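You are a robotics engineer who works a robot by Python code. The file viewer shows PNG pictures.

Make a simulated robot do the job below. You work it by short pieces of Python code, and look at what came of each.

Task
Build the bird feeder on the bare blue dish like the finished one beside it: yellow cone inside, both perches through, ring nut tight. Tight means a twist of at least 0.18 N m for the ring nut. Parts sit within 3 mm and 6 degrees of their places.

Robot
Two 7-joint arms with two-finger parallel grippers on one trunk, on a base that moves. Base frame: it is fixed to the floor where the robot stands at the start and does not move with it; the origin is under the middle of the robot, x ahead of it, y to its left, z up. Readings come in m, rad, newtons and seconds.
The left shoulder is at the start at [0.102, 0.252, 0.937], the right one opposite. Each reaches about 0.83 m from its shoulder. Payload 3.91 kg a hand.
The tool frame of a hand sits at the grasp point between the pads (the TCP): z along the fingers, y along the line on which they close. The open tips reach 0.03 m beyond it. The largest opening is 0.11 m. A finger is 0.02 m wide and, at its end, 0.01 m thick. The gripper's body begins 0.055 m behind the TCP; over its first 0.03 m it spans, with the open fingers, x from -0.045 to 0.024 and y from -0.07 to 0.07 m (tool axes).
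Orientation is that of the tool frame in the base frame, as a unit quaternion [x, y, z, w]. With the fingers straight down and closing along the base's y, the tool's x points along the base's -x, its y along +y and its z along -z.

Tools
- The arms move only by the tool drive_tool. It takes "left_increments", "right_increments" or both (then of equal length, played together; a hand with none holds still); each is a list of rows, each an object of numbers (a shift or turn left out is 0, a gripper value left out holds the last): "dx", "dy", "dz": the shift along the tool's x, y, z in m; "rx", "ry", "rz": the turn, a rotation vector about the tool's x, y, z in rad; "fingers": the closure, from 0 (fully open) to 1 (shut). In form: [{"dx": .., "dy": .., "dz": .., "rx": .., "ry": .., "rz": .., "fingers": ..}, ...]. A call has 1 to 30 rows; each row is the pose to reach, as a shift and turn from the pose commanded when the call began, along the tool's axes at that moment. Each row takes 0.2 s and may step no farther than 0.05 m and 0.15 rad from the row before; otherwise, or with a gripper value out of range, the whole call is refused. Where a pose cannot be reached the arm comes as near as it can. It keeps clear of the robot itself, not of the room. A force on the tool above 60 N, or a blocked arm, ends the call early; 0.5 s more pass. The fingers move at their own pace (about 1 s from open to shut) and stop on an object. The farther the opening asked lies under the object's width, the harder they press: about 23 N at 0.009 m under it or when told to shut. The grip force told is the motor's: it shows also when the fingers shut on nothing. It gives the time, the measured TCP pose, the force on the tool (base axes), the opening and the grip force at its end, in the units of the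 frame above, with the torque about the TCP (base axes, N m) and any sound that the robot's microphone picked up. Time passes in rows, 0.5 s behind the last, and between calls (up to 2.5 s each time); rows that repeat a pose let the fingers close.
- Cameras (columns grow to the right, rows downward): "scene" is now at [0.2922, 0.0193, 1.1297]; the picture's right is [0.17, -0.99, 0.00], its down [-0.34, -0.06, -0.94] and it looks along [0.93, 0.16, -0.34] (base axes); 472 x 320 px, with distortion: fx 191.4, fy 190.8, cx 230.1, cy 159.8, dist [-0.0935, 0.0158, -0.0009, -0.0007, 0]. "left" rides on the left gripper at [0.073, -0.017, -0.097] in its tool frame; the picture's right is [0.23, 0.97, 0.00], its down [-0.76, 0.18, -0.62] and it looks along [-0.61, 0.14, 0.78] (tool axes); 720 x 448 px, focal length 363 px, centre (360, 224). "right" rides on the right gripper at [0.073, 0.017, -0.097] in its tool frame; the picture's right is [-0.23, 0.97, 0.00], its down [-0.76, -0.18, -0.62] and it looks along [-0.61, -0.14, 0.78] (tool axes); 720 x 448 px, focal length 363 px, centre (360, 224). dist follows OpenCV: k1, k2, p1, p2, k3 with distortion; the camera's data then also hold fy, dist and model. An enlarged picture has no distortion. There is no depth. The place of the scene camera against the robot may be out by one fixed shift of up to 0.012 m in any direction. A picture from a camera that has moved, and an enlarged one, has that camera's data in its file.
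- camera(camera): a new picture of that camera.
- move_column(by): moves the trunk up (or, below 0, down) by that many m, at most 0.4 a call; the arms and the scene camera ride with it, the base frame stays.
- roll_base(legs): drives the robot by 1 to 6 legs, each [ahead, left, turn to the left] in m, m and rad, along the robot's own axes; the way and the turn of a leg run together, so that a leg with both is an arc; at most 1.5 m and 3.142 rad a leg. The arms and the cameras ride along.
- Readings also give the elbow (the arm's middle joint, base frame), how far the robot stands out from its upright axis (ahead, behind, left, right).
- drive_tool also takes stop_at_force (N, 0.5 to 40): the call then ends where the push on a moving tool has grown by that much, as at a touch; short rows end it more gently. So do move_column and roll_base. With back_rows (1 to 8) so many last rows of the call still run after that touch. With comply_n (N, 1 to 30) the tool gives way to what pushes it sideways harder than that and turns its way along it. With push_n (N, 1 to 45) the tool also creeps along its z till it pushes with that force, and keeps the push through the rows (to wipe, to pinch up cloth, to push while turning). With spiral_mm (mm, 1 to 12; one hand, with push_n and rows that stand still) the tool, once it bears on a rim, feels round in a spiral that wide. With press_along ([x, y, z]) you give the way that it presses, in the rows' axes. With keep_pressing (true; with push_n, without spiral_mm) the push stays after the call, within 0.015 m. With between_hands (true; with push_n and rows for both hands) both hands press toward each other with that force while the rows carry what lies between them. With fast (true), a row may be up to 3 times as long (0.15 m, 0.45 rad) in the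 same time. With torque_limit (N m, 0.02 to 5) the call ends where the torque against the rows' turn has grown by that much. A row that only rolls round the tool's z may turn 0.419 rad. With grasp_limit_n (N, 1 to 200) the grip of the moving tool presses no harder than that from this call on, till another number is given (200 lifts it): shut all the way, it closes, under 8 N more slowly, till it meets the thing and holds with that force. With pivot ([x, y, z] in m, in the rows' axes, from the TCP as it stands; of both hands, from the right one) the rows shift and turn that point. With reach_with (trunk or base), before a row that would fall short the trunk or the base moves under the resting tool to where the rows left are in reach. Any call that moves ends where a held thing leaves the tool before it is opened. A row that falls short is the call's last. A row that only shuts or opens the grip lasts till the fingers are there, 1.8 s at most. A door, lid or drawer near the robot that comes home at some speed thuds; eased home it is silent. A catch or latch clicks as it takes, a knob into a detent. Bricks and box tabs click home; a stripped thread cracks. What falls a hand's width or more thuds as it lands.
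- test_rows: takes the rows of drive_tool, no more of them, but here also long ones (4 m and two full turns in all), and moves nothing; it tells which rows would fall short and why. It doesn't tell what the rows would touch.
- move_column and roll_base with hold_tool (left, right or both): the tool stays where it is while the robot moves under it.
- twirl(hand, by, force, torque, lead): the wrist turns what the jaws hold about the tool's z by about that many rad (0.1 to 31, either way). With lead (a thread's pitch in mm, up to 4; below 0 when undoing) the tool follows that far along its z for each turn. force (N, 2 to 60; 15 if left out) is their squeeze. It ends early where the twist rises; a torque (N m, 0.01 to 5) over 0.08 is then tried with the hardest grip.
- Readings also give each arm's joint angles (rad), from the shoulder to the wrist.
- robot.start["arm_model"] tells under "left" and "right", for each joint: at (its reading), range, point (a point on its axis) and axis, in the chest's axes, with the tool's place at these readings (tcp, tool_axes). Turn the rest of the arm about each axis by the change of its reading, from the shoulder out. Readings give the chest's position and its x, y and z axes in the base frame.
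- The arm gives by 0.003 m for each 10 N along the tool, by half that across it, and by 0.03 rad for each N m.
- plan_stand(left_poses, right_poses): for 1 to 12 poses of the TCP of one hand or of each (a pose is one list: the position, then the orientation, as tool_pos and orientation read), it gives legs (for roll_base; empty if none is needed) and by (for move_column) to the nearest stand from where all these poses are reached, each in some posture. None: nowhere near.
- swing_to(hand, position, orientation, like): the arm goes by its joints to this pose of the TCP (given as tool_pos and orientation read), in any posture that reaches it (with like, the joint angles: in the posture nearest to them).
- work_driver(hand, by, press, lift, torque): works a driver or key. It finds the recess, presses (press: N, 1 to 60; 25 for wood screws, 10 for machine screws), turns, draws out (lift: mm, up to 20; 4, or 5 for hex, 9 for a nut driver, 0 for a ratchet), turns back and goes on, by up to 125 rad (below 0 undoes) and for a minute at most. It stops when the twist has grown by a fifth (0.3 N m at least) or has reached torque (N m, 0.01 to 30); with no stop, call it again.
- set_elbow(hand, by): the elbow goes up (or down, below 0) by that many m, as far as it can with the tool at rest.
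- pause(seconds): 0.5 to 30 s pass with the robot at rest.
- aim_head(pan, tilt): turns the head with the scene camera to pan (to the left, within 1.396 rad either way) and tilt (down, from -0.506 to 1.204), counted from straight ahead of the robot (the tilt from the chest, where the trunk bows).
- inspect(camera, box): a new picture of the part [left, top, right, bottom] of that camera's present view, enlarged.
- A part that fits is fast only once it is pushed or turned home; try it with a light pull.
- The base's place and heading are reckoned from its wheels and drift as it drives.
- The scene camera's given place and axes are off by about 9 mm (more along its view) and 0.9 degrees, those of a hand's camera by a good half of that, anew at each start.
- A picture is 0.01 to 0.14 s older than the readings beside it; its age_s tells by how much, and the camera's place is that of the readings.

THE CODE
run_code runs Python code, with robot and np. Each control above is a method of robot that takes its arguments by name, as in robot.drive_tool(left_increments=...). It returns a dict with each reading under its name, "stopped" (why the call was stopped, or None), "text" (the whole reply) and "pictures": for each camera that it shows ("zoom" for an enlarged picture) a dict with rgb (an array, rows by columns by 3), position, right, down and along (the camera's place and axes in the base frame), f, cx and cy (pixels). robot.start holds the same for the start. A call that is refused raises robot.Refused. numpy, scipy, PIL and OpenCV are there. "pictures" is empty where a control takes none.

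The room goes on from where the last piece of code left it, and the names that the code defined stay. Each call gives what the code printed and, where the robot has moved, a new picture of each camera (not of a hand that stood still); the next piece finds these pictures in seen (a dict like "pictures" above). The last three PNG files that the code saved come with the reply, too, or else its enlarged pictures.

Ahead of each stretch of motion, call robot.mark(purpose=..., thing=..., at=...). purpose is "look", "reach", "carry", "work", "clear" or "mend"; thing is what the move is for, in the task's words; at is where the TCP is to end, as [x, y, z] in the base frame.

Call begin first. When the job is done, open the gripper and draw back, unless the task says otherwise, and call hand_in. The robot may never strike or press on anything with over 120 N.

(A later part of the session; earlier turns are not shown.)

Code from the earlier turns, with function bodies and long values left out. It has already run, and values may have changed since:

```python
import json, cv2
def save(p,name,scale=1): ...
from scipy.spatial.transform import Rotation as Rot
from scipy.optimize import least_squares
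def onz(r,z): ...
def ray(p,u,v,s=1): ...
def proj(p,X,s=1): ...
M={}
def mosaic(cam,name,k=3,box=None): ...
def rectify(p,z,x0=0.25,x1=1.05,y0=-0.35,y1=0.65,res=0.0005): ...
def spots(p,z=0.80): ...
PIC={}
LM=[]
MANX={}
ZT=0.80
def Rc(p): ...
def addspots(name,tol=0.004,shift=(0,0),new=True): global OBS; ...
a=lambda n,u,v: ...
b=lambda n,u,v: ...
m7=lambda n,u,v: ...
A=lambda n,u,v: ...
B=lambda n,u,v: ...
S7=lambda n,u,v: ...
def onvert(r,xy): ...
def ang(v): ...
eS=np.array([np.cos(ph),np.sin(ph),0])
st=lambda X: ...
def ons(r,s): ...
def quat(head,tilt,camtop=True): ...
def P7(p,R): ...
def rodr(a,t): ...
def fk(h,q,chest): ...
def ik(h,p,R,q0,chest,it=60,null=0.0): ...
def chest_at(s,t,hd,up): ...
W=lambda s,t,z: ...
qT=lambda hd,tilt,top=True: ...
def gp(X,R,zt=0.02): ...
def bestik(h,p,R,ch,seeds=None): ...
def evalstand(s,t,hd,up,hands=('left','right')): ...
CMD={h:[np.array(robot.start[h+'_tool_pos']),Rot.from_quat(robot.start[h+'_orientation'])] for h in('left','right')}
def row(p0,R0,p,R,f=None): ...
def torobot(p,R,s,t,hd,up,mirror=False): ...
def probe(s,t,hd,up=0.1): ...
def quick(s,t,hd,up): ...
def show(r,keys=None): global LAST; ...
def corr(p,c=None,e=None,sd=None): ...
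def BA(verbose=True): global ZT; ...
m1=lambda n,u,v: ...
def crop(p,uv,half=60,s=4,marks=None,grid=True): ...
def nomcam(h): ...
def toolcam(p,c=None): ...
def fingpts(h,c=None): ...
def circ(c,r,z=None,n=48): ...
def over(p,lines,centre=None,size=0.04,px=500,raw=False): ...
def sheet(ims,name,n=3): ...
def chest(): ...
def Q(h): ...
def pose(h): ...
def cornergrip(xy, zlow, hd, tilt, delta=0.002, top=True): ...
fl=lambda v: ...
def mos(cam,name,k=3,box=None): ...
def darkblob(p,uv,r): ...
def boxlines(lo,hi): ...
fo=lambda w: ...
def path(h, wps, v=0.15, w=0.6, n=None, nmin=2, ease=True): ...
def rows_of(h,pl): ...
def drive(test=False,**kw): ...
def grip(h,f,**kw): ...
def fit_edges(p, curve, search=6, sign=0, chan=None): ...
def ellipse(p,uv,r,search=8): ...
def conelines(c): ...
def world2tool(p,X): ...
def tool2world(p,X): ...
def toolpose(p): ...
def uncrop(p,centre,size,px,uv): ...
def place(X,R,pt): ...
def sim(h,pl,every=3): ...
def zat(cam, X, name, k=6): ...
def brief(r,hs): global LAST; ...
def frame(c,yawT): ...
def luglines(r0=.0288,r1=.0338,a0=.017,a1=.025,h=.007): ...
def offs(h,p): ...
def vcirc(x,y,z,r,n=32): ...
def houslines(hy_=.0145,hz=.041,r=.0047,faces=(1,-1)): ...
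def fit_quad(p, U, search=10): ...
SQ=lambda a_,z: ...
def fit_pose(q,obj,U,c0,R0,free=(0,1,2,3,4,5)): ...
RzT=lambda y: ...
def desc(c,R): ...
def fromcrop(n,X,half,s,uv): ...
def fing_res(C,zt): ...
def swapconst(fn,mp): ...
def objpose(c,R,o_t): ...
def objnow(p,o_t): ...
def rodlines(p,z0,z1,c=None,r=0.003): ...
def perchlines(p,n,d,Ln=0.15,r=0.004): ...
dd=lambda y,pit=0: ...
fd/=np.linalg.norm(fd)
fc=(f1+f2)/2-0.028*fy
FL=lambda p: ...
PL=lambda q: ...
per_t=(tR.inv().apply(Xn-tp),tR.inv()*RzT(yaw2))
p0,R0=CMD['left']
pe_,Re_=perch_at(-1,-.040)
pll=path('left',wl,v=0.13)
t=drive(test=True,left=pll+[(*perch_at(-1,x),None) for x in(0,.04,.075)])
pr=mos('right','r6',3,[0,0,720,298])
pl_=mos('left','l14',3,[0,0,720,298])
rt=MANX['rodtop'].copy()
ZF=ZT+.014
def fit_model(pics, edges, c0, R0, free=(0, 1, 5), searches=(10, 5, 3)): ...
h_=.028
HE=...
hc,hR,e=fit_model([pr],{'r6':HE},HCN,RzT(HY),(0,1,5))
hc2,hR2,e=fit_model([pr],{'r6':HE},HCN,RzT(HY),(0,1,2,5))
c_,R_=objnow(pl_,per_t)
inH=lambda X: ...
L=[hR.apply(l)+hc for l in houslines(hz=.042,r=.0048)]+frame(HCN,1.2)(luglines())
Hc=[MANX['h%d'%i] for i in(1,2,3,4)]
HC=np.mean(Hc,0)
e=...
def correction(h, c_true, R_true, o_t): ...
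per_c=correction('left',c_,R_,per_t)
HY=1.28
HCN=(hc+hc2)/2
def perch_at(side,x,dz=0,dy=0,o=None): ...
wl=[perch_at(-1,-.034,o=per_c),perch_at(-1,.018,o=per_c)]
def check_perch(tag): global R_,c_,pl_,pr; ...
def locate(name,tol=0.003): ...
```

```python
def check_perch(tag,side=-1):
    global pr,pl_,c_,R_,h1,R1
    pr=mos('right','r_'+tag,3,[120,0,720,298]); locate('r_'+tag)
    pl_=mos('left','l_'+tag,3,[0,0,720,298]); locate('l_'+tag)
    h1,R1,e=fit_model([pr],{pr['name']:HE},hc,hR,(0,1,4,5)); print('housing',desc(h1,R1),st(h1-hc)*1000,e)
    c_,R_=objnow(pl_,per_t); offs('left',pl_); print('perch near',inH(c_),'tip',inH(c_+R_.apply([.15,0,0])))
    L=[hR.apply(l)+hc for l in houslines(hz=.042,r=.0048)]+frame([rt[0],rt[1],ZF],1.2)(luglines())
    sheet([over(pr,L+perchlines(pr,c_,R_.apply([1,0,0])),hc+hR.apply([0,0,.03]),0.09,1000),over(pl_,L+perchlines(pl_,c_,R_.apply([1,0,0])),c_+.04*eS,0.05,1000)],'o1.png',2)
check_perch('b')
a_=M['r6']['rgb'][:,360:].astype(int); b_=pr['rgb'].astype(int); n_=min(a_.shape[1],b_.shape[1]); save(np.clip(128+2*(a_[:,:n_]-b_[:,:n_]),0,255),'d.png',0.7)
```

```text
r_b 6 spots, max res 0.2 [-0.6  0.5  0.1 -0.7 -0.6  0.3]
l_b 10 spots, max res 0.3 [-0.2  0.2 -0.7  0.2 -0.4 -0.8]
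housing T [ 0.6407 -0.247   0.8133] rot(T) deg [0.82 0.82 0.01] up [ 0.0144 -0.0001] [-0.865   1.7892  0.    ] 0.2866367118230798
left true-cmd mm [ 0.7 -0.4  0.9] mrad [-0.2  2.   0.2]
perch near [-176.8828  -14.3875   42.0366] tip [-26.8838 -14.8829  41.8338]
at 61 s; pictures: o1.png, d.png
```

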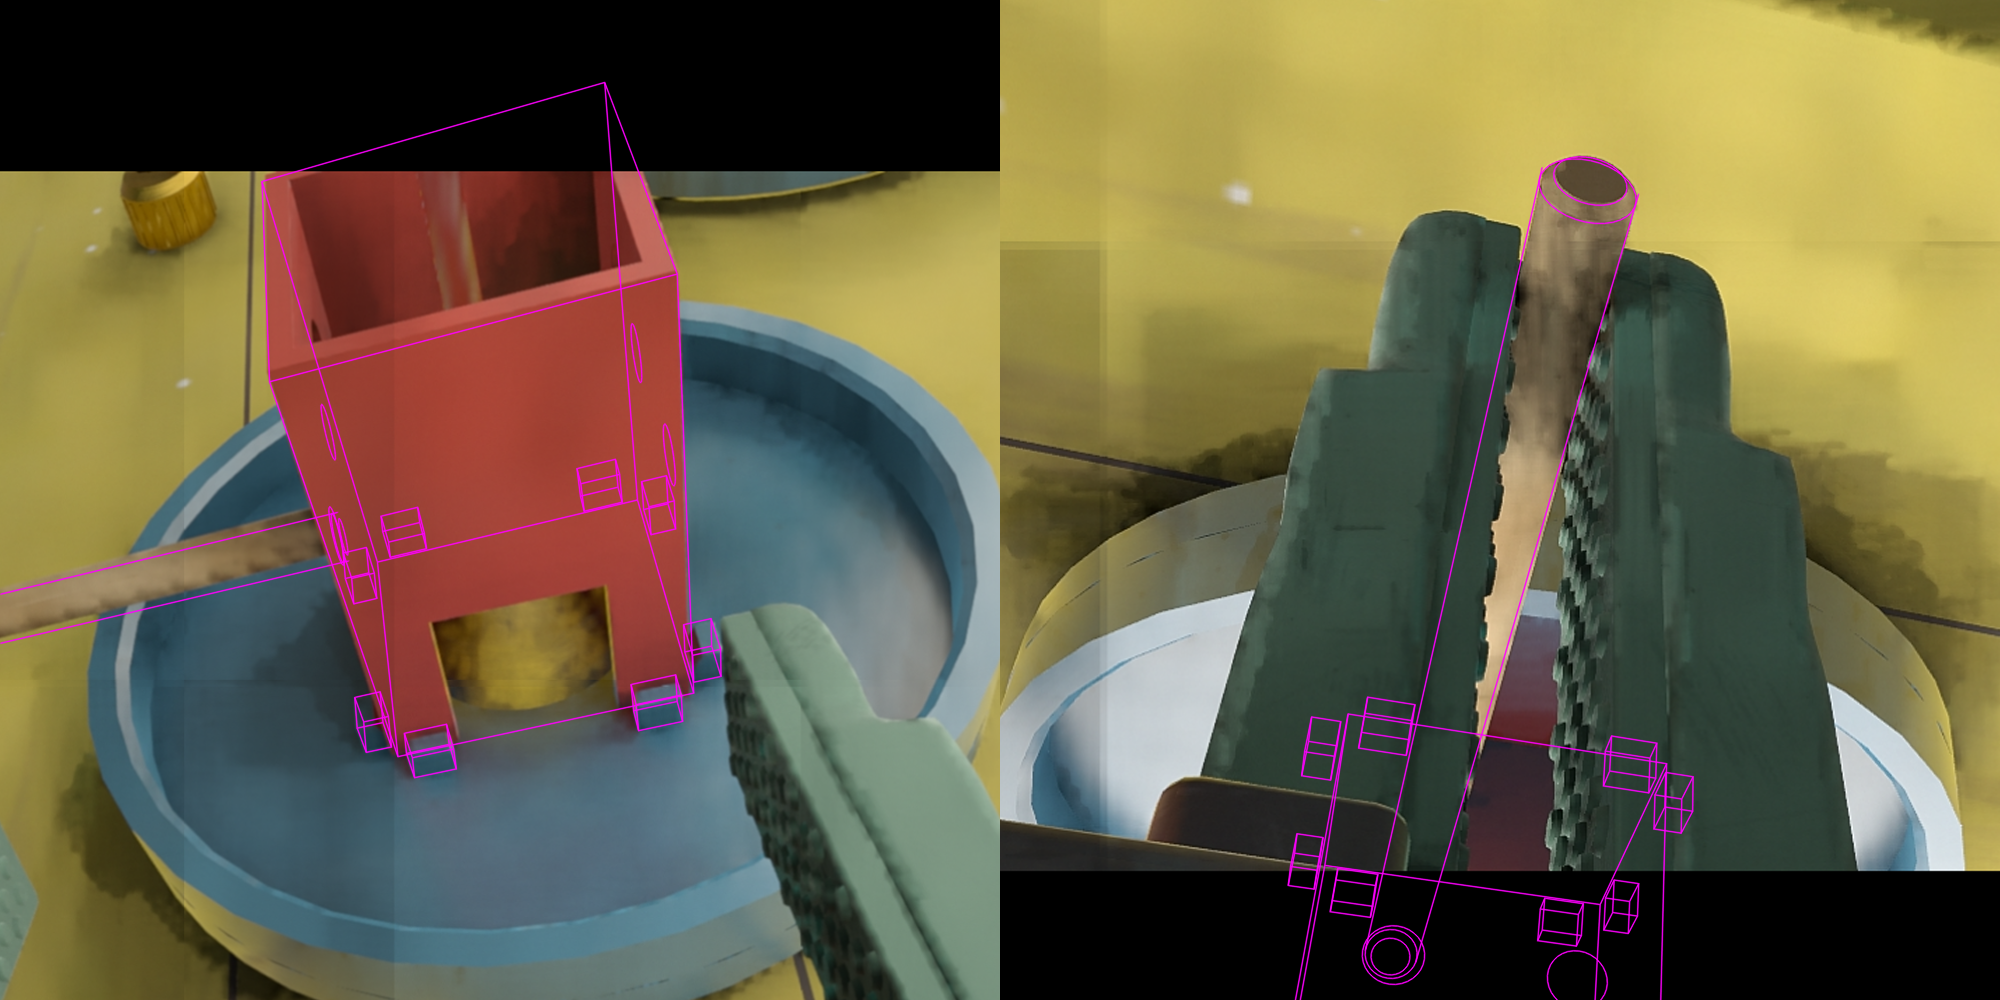

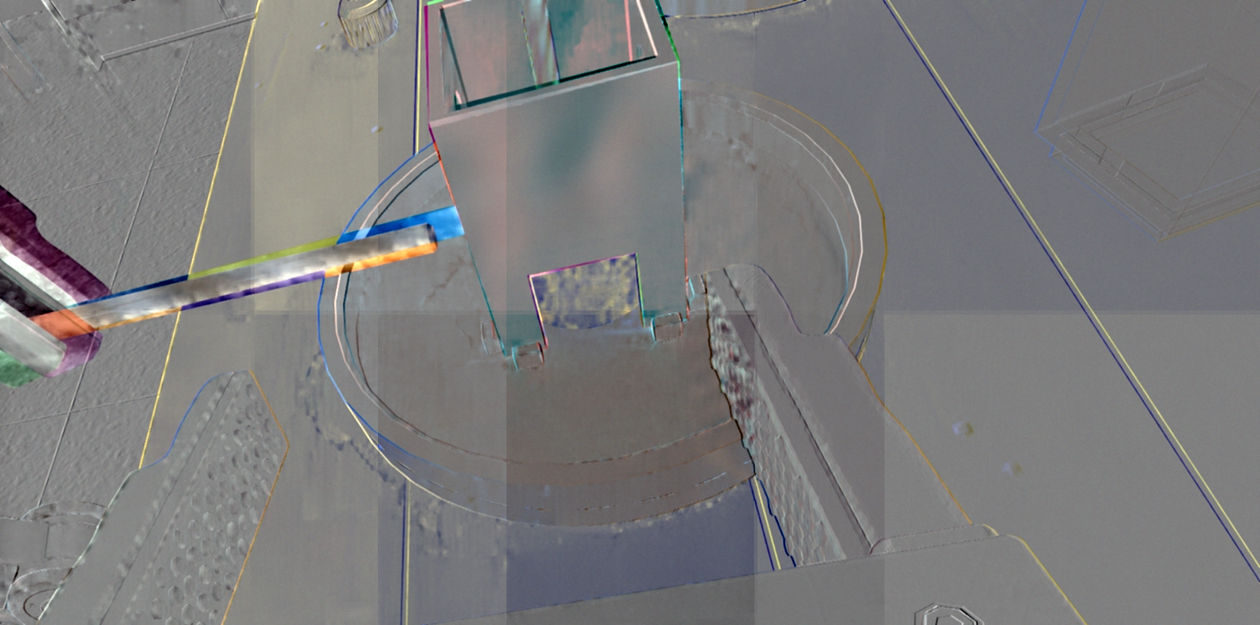

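```python
def sil(p,c,R,x0,x1,r=.004):
    d=R.apply([1,0,0]); w_=c-corr(p)['position']; w_-=d*(w_@d); D=np.linalg.norm(w_); w_/=D; v=np.cross(d,w_)
    return [[R.inv().apply(sg*r*v*np.sqrt(1-(r/D)**2)-w_*r*r/D)+[x,0,0] for x in(x0,x1)] for sg in(1,-1)]
for rn,ln in(('r6','l14'),('r_b','l_b')):
    P_=M[rn]; L_=M[ln]; c0_,R0_=objnow(L_,per_t)
    c1,R1_,e=fit_model([P_],{rn:sil(P_,c0_,R0_,.04,.138)},c0_,R0_,(2,4),(10,4,3))
    print(rn,'pred',inH(c0_),inH(c0_+R0_.apply([.15,0,0])),'fit',inH(c1),inH(c1+R1_.apply([.15,0,0])),e)
print('end shift',cv2.phaseCorrelate(M['l14']['rgb'][370:430,1030:1110].sum(2).astype(float),M['l_b']['rgb'][370:430,1030:1110].sum(2).astype(float)))
NE=[[[-.016,-h_,.024],[.016,-h_,.024]],[[-.016,-h_,.008],[-.016,-h_,.024]],[[.016,-h_,.008],[.016,-h_,.024]]]
for rn in('r6','r_b'):
    h1,R1,e=fit_model([M[rn]],{rn:HE},hc,hR,(0,1,2,3,4,5)); print(rn,'housing',desc(h1,R1),st(h1-hc)*1000,e,'hole',inH(h1+R1.apply([-.028,-.0145,.042])))
ims=[]
for ln in('l14','l_b'):
    c0_,R0_=objnow(M[ln],per_t); L=[hR.apply(l)+hc for l in houslines(hz=.042,r=.0048)]
    ims.append(over(M[ln],L+perchlines(M[ln],c0_,R0_.apply([1,0,0])),hc+hR.apply([-.028,0,0.01]),0.03,600))
for rn,ln in(('r6','l14'),('r_b','l_b')):
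    c0_,R0_=objnow(M[ln],per_t)
    ims.append(over(M[rn],perchlines(M[rn],c0_,R0_.apply([1,0,0])),hc+hR.apply([-.13,-.0145,.042]),0.05,600))
ims.append(over(M['s6'],[hR.apply(l)+hc for l in houslines(hz=.042,r=.0048)][6:],hc+hR.apply([-.028,-.0145,.042]),0.012,600))
LL=frame(HC-[0,0,.08],131.2)([vcirc(.028,-.0145,.042,.0048),vcirc(.028,-.0145,.042,.004)])
ims.append(over(M['l4'],LL,None,0.012,600))
sheet(ims,'o1.png',2)
```

```text
r6 pred [-189.1852  -14.4596   41.2367] [-39.1865 -15.0423  41.0297] fit [-189.1852  -14.4596   41.1835] [-39.1874 -15.0422  40.6102] 0.27464035661754804
r_b pred [-176.8828  -14.3875   42.0366] [-26.8838 -14.8829  41.8338] fit [-176.8828  -14.3875   41.6494] [-26.9034 -14.8824  44.0868] 0.25135410507432443
end shift ((-0.35602848025591527, -1.674121124594567), 0.876651228938598)
r6 housing T [ 0.6414 -0.2496  0.8135] rot(T) deg [ 1.38  0.13 -0.31] up [0.0021 0.0054] [-0.1406 -0.8275  0.1073] 0.24696706946778357 hole [-28.0565 -15.1175  42.2467]
r_b housing T [ 0.6409 -0.2503  0.8141] rot(T) deg [ 0.66  0.8  -0.93] up [0.0138 0.0165] [-0.6565 -1.4946  0.7411] 0.23466206677823453 hole [-28.2622 -14.9633  43.3587]
at 61 s; pictures: o1.png
```

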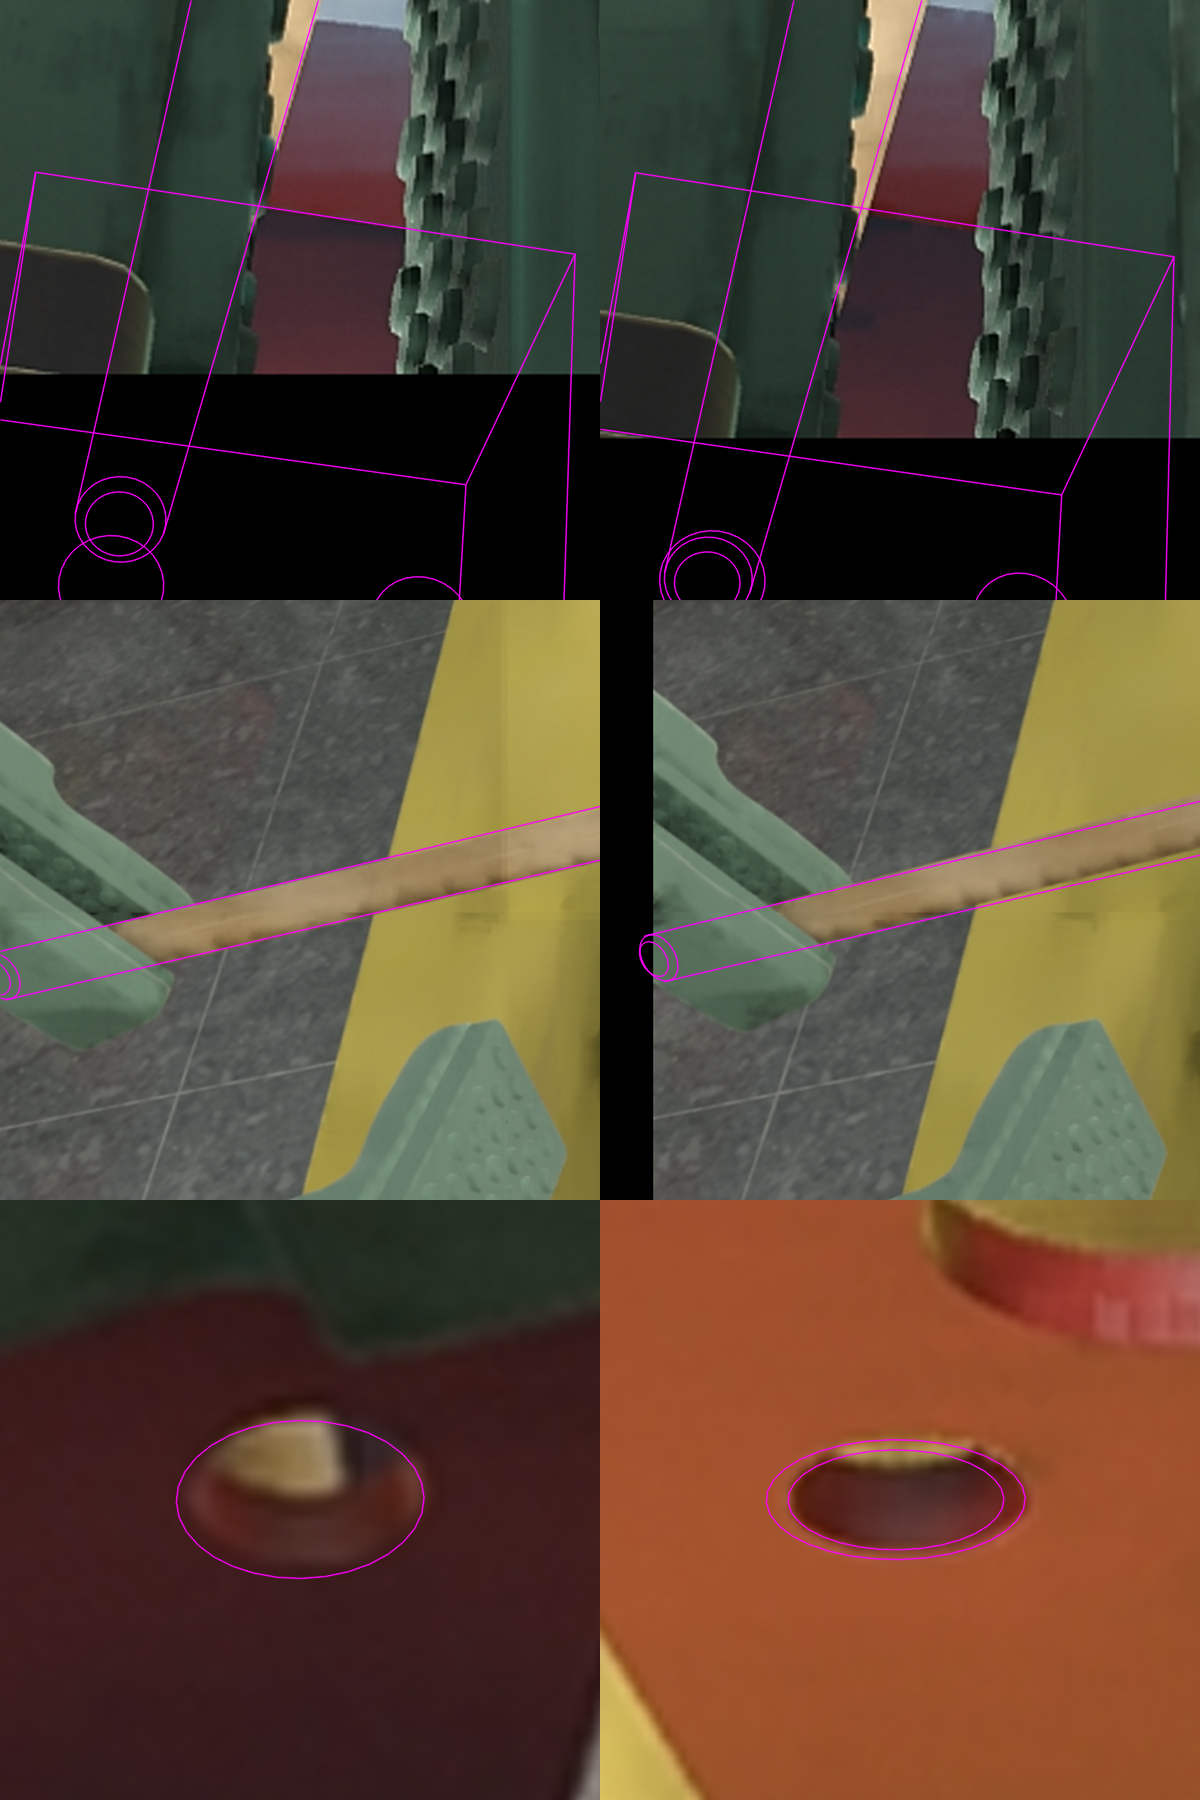

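```python
def hole_fit(p,c,R,xf,sy):
    q=corr(p); y,z,r_=sy*.015,.042,.0045
    for it in range(3):
        U=proj(q,R.apply(vcirc(xf,y,z,r_,48))+c); P,s_,_=fit_edges(p,U,2.5)
        pts=[]
        for uv in P:
            o,d=ray(q,*uv); o=R.inv().apply(o-c); d=R.inv().apply(d); pts.append((o+d*(xf-o[0])/d[0])[1:])
        pts=np.array(pts); s=least_squares(lambda x:(np.hypot(*(pts-x[:2]).T)-x[2])*1000,[y,z,r_],loss='cauchy',f_scale=.15,x_scale=.001); y,z,r_=s.x
    return (s.x*1000).round(2)
for n in('l4','a2','s1'):
    print(n,[hole_fit(M[n],HC-[0,0,.08],RzT(131.2),.028,sy) for sy in(1,-1)])
print('s6',[hole_fit(M['s6'],hc,hR,xf,sy) for xf,sy in((-.028,-1),(.024,1),(.024,-1))])
LL=frame(HC-[0,0,.08],131.2)([vcirc(.028,sy*.015,.042,.0045) for sy in(1,-1)]+boxlines([-.028,-.028,0],[.028,.028,.08]))
cc=HC-[0,0,.038]+RzT(131.2).apply([.028,0,0])
sheet([over(M['l4'],LL,cc,0.03,900),over(M['l4'],[],cc,0.03,900),over(M['l10'],[],fc-.028*fd,0.03,900),over(M['a1'],[],fc-.028*fd,0.03,900)],'o1.png',2)
```

```text
l4 [array([13.95, 42.1 ,  4.35]), array([-14.03,  42.02,   4.32])]
a2 [array([13.96, 42.3 ,  4.33]), array([-14.34,  42.65,   4.05])]
s1 [array([13.97, 42.09,  4.23]), array([-13.73,  42.22,   4.32])]
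s6 [array([-14.72,  42.58,   4.55]), array([13.33, 42.56,  4.57]), array([-14.7 ,  42.59,   4.59])]
at 61 s; pictures: o1.png
```

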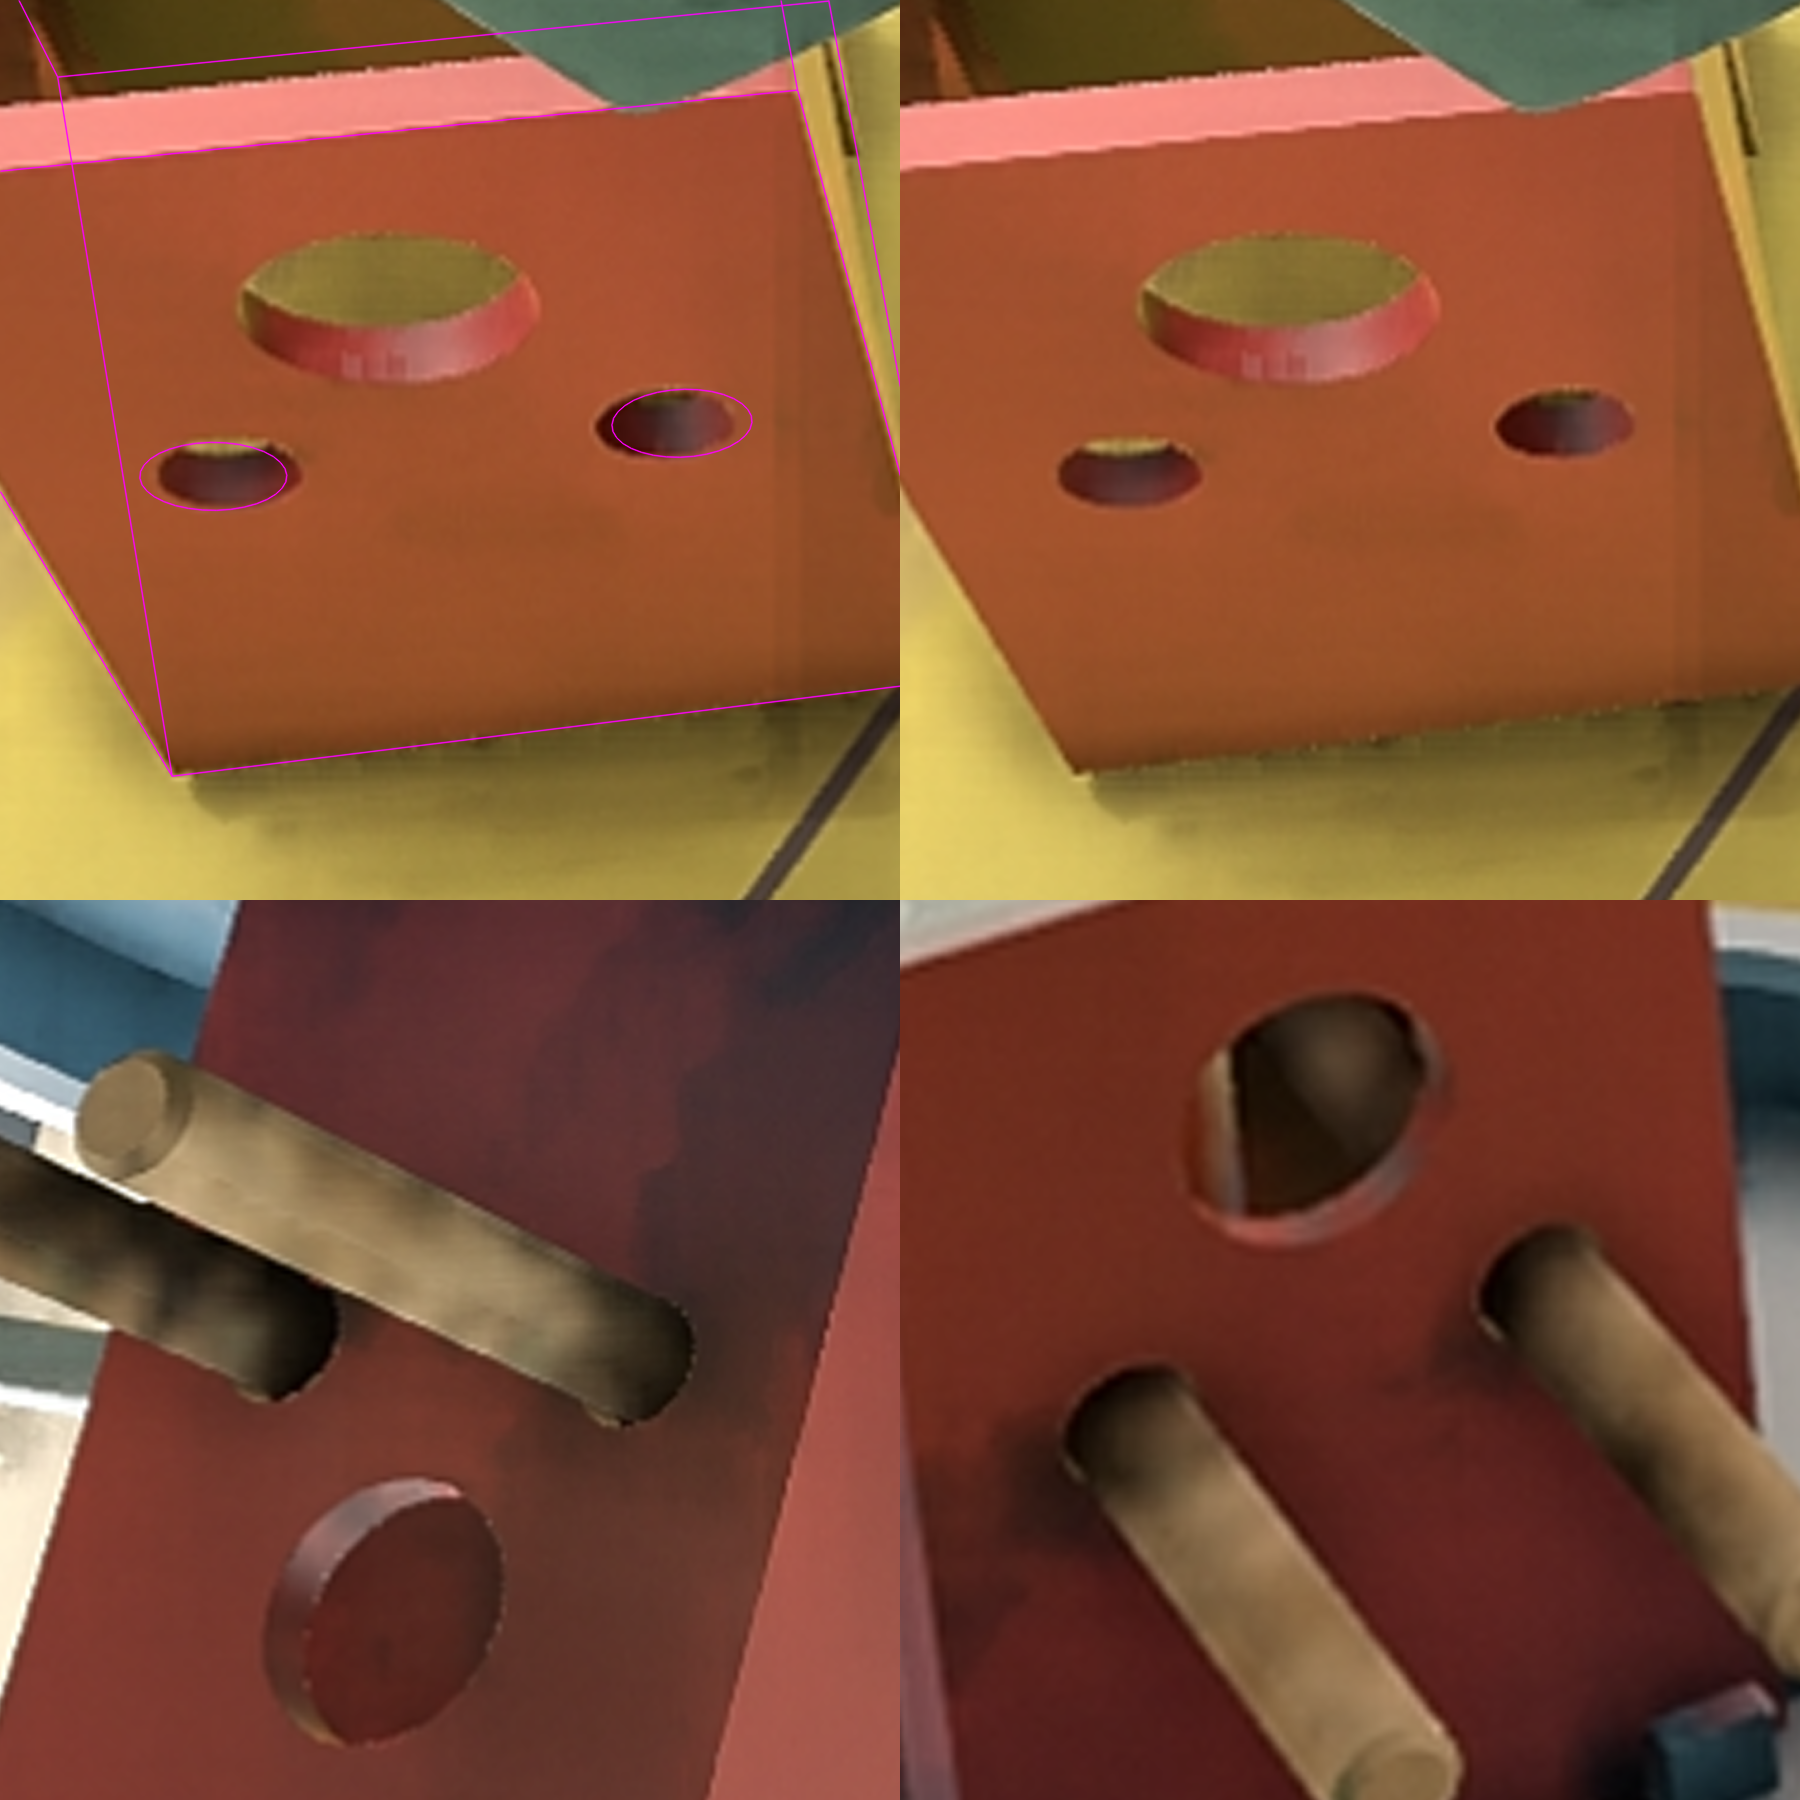

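```python
def refit_perch(rn,ln,x0=.04,x1=.138):
    global per_t
    P_=M[rn]; L_=M[ln]; c0_,R0_=objnow(L_,per_t)
    c1,R1_,e=fit_model([P_],{rn:sil(P_,c0_,R0_,x0,x1)},c0_,R0_,(2,4),(10,4,3))
    print('fit near',inH(c1),'tip',inH(c1+R1_.apply([.15,0,0])),round(e,2)); return c1,R1_
c1,Rp1=refit_perch('r_b','l_b')
tp,tR=toolpose(M['l_b']); per_t=(tR.inv().apply(c1-tp),tR.inv()*Rp1)
CMD['left']=[tp,tR]
def perch_to(x,y,z,o,yaw=0.0,pitch=0.0):  # tip at (x,y,z) mm in the housing frame
    R=hR*Rot.from_euler('ZY',np.radians([yaw,-pitch])); tip=hc+hR.apply(np.array([x,y,z])/1000)
    return objpose(tip-R.apply([.15,0,0]),R,o)
wl=[(*perch_to(-26.5,-14.5,42.2,per_t,-0.15),None,0.004),(*perch_to(-14,-14.5,42.2,per_t,-0.15),None,0.01)]
pll=path('left',wl,w=0.04,ease=False); print(len(pll))
robot.mark(purpose='work',thing='first perch',at=fl(perch_to(75,-14.5,42.2,per_t)[0]))
r=drive(left=pll,stop_at_force=2.5)
def houslines(hy_=.014,hz=.042,r=.0044,faces=(1,-1)):
    return boxlines([-.028,-.028,0],[.028,.028,.08])+[vcirc(sx*.028,sy*hy_,hz,.0044) for sx in faces for sy in(1,-1)]
check_perch('c'); c1,Rp1=refit_perch('r_c','l_c',.04,.125)
```

```text
fit near [-176.8828  -14.3875   41.6494] tip [-26.9034 -14.8824  44.0868] 0.25
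9
t 62.9 stopped: None [] {}
  left T [ 0.4954 -0.2664  0.8779] err mm [ 0.6 -0.3 -0.7] rot mrad [-5. -2.  4.] F [0.1 0.1 0.3] M [ 0.01 -0.02 -0.03] open 0.0071 grip 18.3 q [2.011, -0.04, -1.602, 1.55, -1.838, 1.524, -1.63]
r_c 6 spots, max res 0.2 [-0.6  0.5  0.1 -0.7 -0.6  0.3]
l_c 8 spots, max res 0.4 [-0.1  0.2  0.6 -0.2 -0.2 -2.2]
housing T [ 0.6414 -0.2491  0.8133] rot(T) deg [0.54 0.12 0.  ] up [ 0.0022 -0.    ] [-0.1301 -0.2537  0.    ] 0.2764865482999834
left true-cmd mm [ 0.7 -0.  -0.4] mrad [-5.1 -0.6  4.3]
perch near [-163.298   -14.3329   41.8043] tip [-13.2982 -14.0842  41.8771]
fit near [-163.298   -14.3329   41.828 ] tip [-13.2982 -14.0842  41.7388] 0.27
at 63 s; pictures: scene, left, o1.png
```

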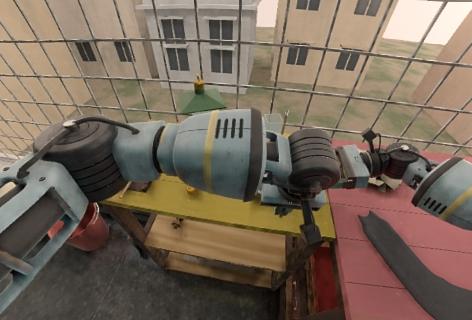

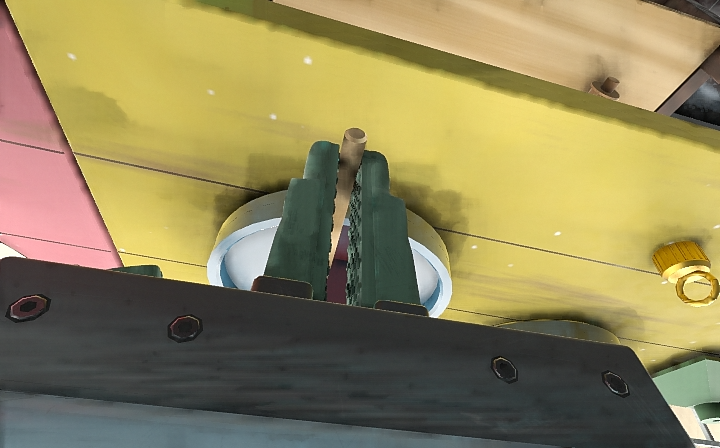

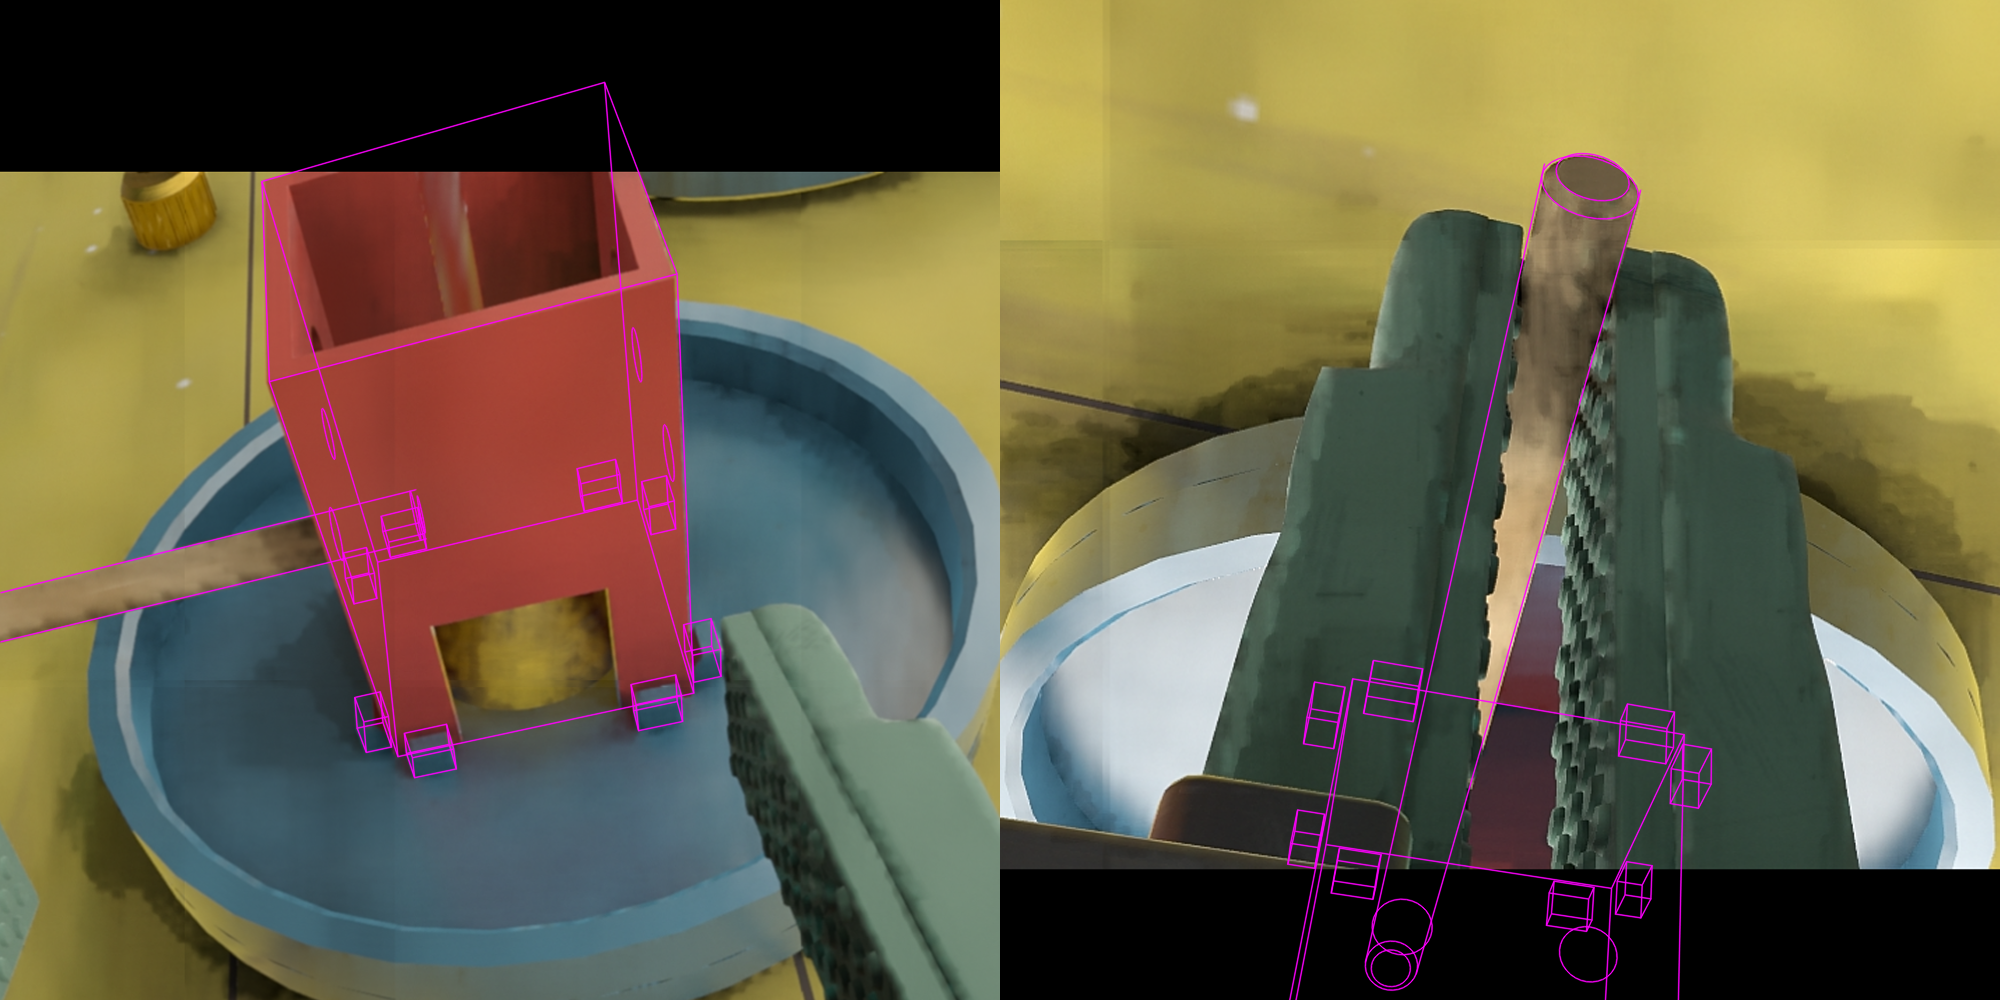

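```python
hc,hR,e=fit_model([pr],{pr['name']:HE},hc,hR,(0,1,5)); print(desc(hc,hR),e)
print('near',inH(c1),'tip',inH(c1+Rp1.apply([.15,0,0])))
per_c=correction('left',c1,Rp1,per_t)
wl=[(*perch_to(0,-14.1,42.0,per_c),None,0.02),(*perch_to(21,-14.1,42.0,per_c),None,0.02)]
r=drive(left=path('left',wl,ease=False),stop_at_force=2.5)
check_perch('d'); c1,Rp1=refit_perch('r_d','l_d',.04,.095)
```

```text
T [ 0.6416 -0.2491  0.8133] rot(T) deg [0.43 0.   0.  ] up [0. 0.] 0.2557809202798491
near [-163.0747  -16.6726   41.828 ] tip [-13.0978 -14.0457  41.7388]
t 65.2 stopped: None [] {}
  left T [ 0.5305 -0.2636  0.8788] err mm [ 1.6  0.  -0. ] rot mrad [-2.  1.  6.] F [0.7 0.3 0.2] M [ 0.01  0.04 -0.03] open 0.0071 grip 19.3 q [2.016, -0.059, -1.599, 1.414, -1.826, 1.499, -1.761]
r_d 6 spots, max res 0.3 [-0.5  0.5  0.1 -0.7 -0.6  0.4]
l_d 7 spots, max res 0.4 [-0.9  0.4 -0.2 -1.2 -1.8  0.3]
housing T [ 0.6421 -0.2486  0.8133] rot(T) deg [0.96 0.11 0.  ] up [0.0019 0.    ] [0.5905 0.4564 0.    ] 0.2665050204239211
left true-cmd mm [1.  0.2 0.5] mrad [-5.5  1.8  5.2]
perch near [-128.74    -13.9155   42.8685] tip [ 21.2598 -13.7751  42.68  ]
fit near [-128.74    -13.9155   42.769 ] tip [ 21.2599 -13.7751  42.7482] 0.26
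at 65 s; pictures: scene, left, o1.png
```

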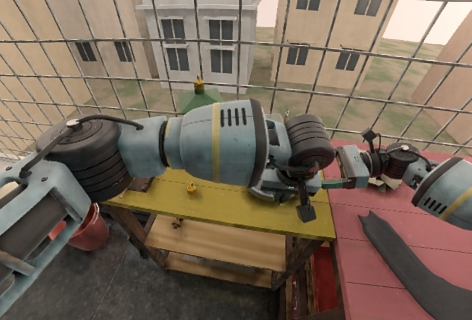

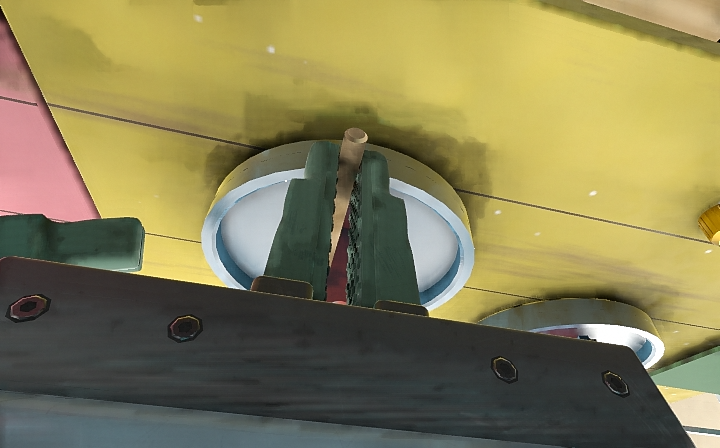

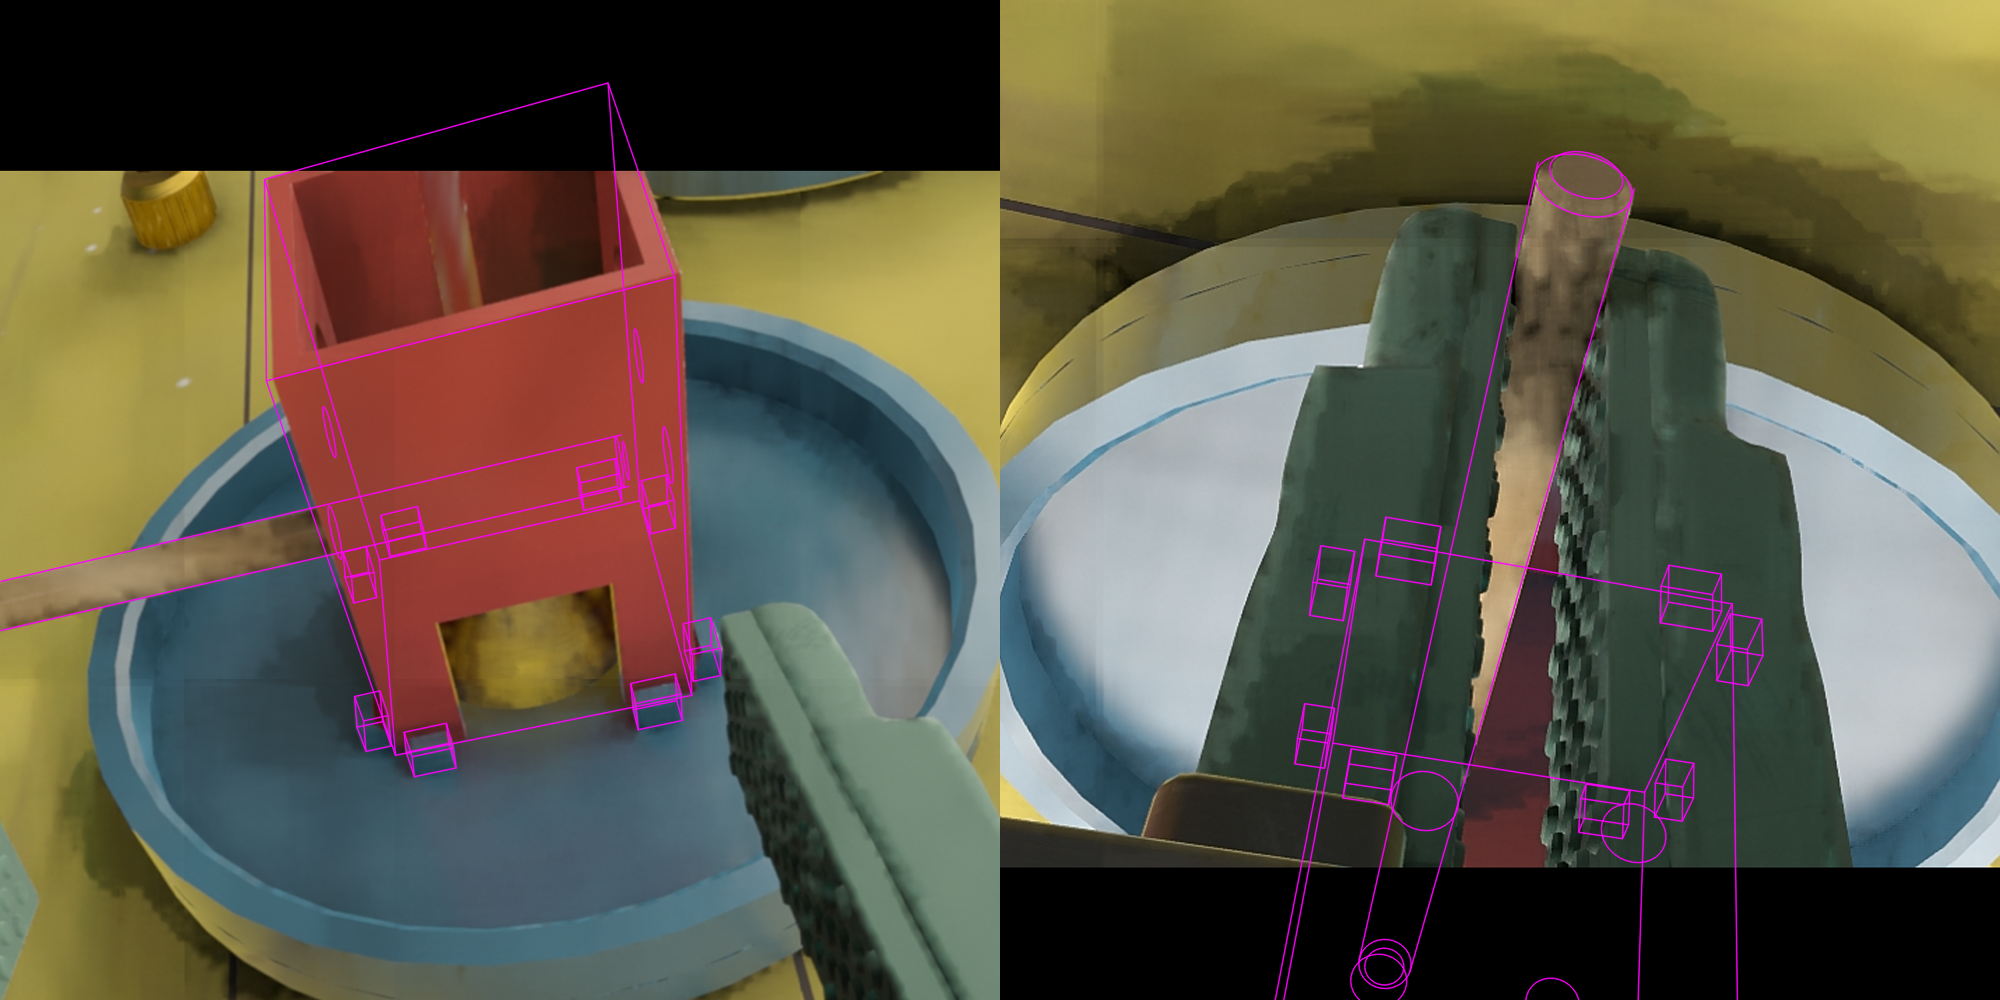

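```python
per_c=correction('left',c1,Rp1,per_t)
wl=[(*perch_to(22.5,-13.6,42.0,per_c,0.35),None,0.004),(*perch_to(33,-13.55,42.0,per_c,0.35),None,0.009)]
r=drive(left=path('left',wl,ease=False),stop_at_force=2.5)
check_perch('e'); c1,Rp1=refit_perch('r_e','l_e',.04,.085)
```

```text
t 67.1 stopped: None [] {}
  left T [ 0.5406 -0.2636  0.8773] err mm [-0.   0.4 -0.8] rot mrad [-2.  1.  1.] F [-0.7 -0.5  0.1] M [-0.04 -0.   -0.01] open 0.0071 grip 19.2 q [2.016, -0.07, -1.599, 1.367, -1.824, 1.491, -1.796]
r_e 6 spots, max res 0.3 [-0.6  0.5  0.1 -0.7 -0.6  0.3]
l_e 5 spots, max res 0.2 [-0.6  0.4  1.8 -0.4 -0.4 -1.7]
housing T [ 0.6422 -0.2489  0.8133] rot(T) deg [0.96 0.11 0.  ] up [0.002 0.   ] [0.6141 0.1318 0.    ] 0.25546215748322243
left true-cmd mm [-0.   0.6  0.1] mrad [-5.5  1.   0. ]
perch near [-117.9928  -13.9732   41.7613] tip [ 32.0072 -13.8375  41.7057]
fit near [-117.9928  -13.9732   41.4797] tip [ 32.0067 -13.8375  41.8526] 0.43
at 67 s; pictures: scene, left, o1.png
```

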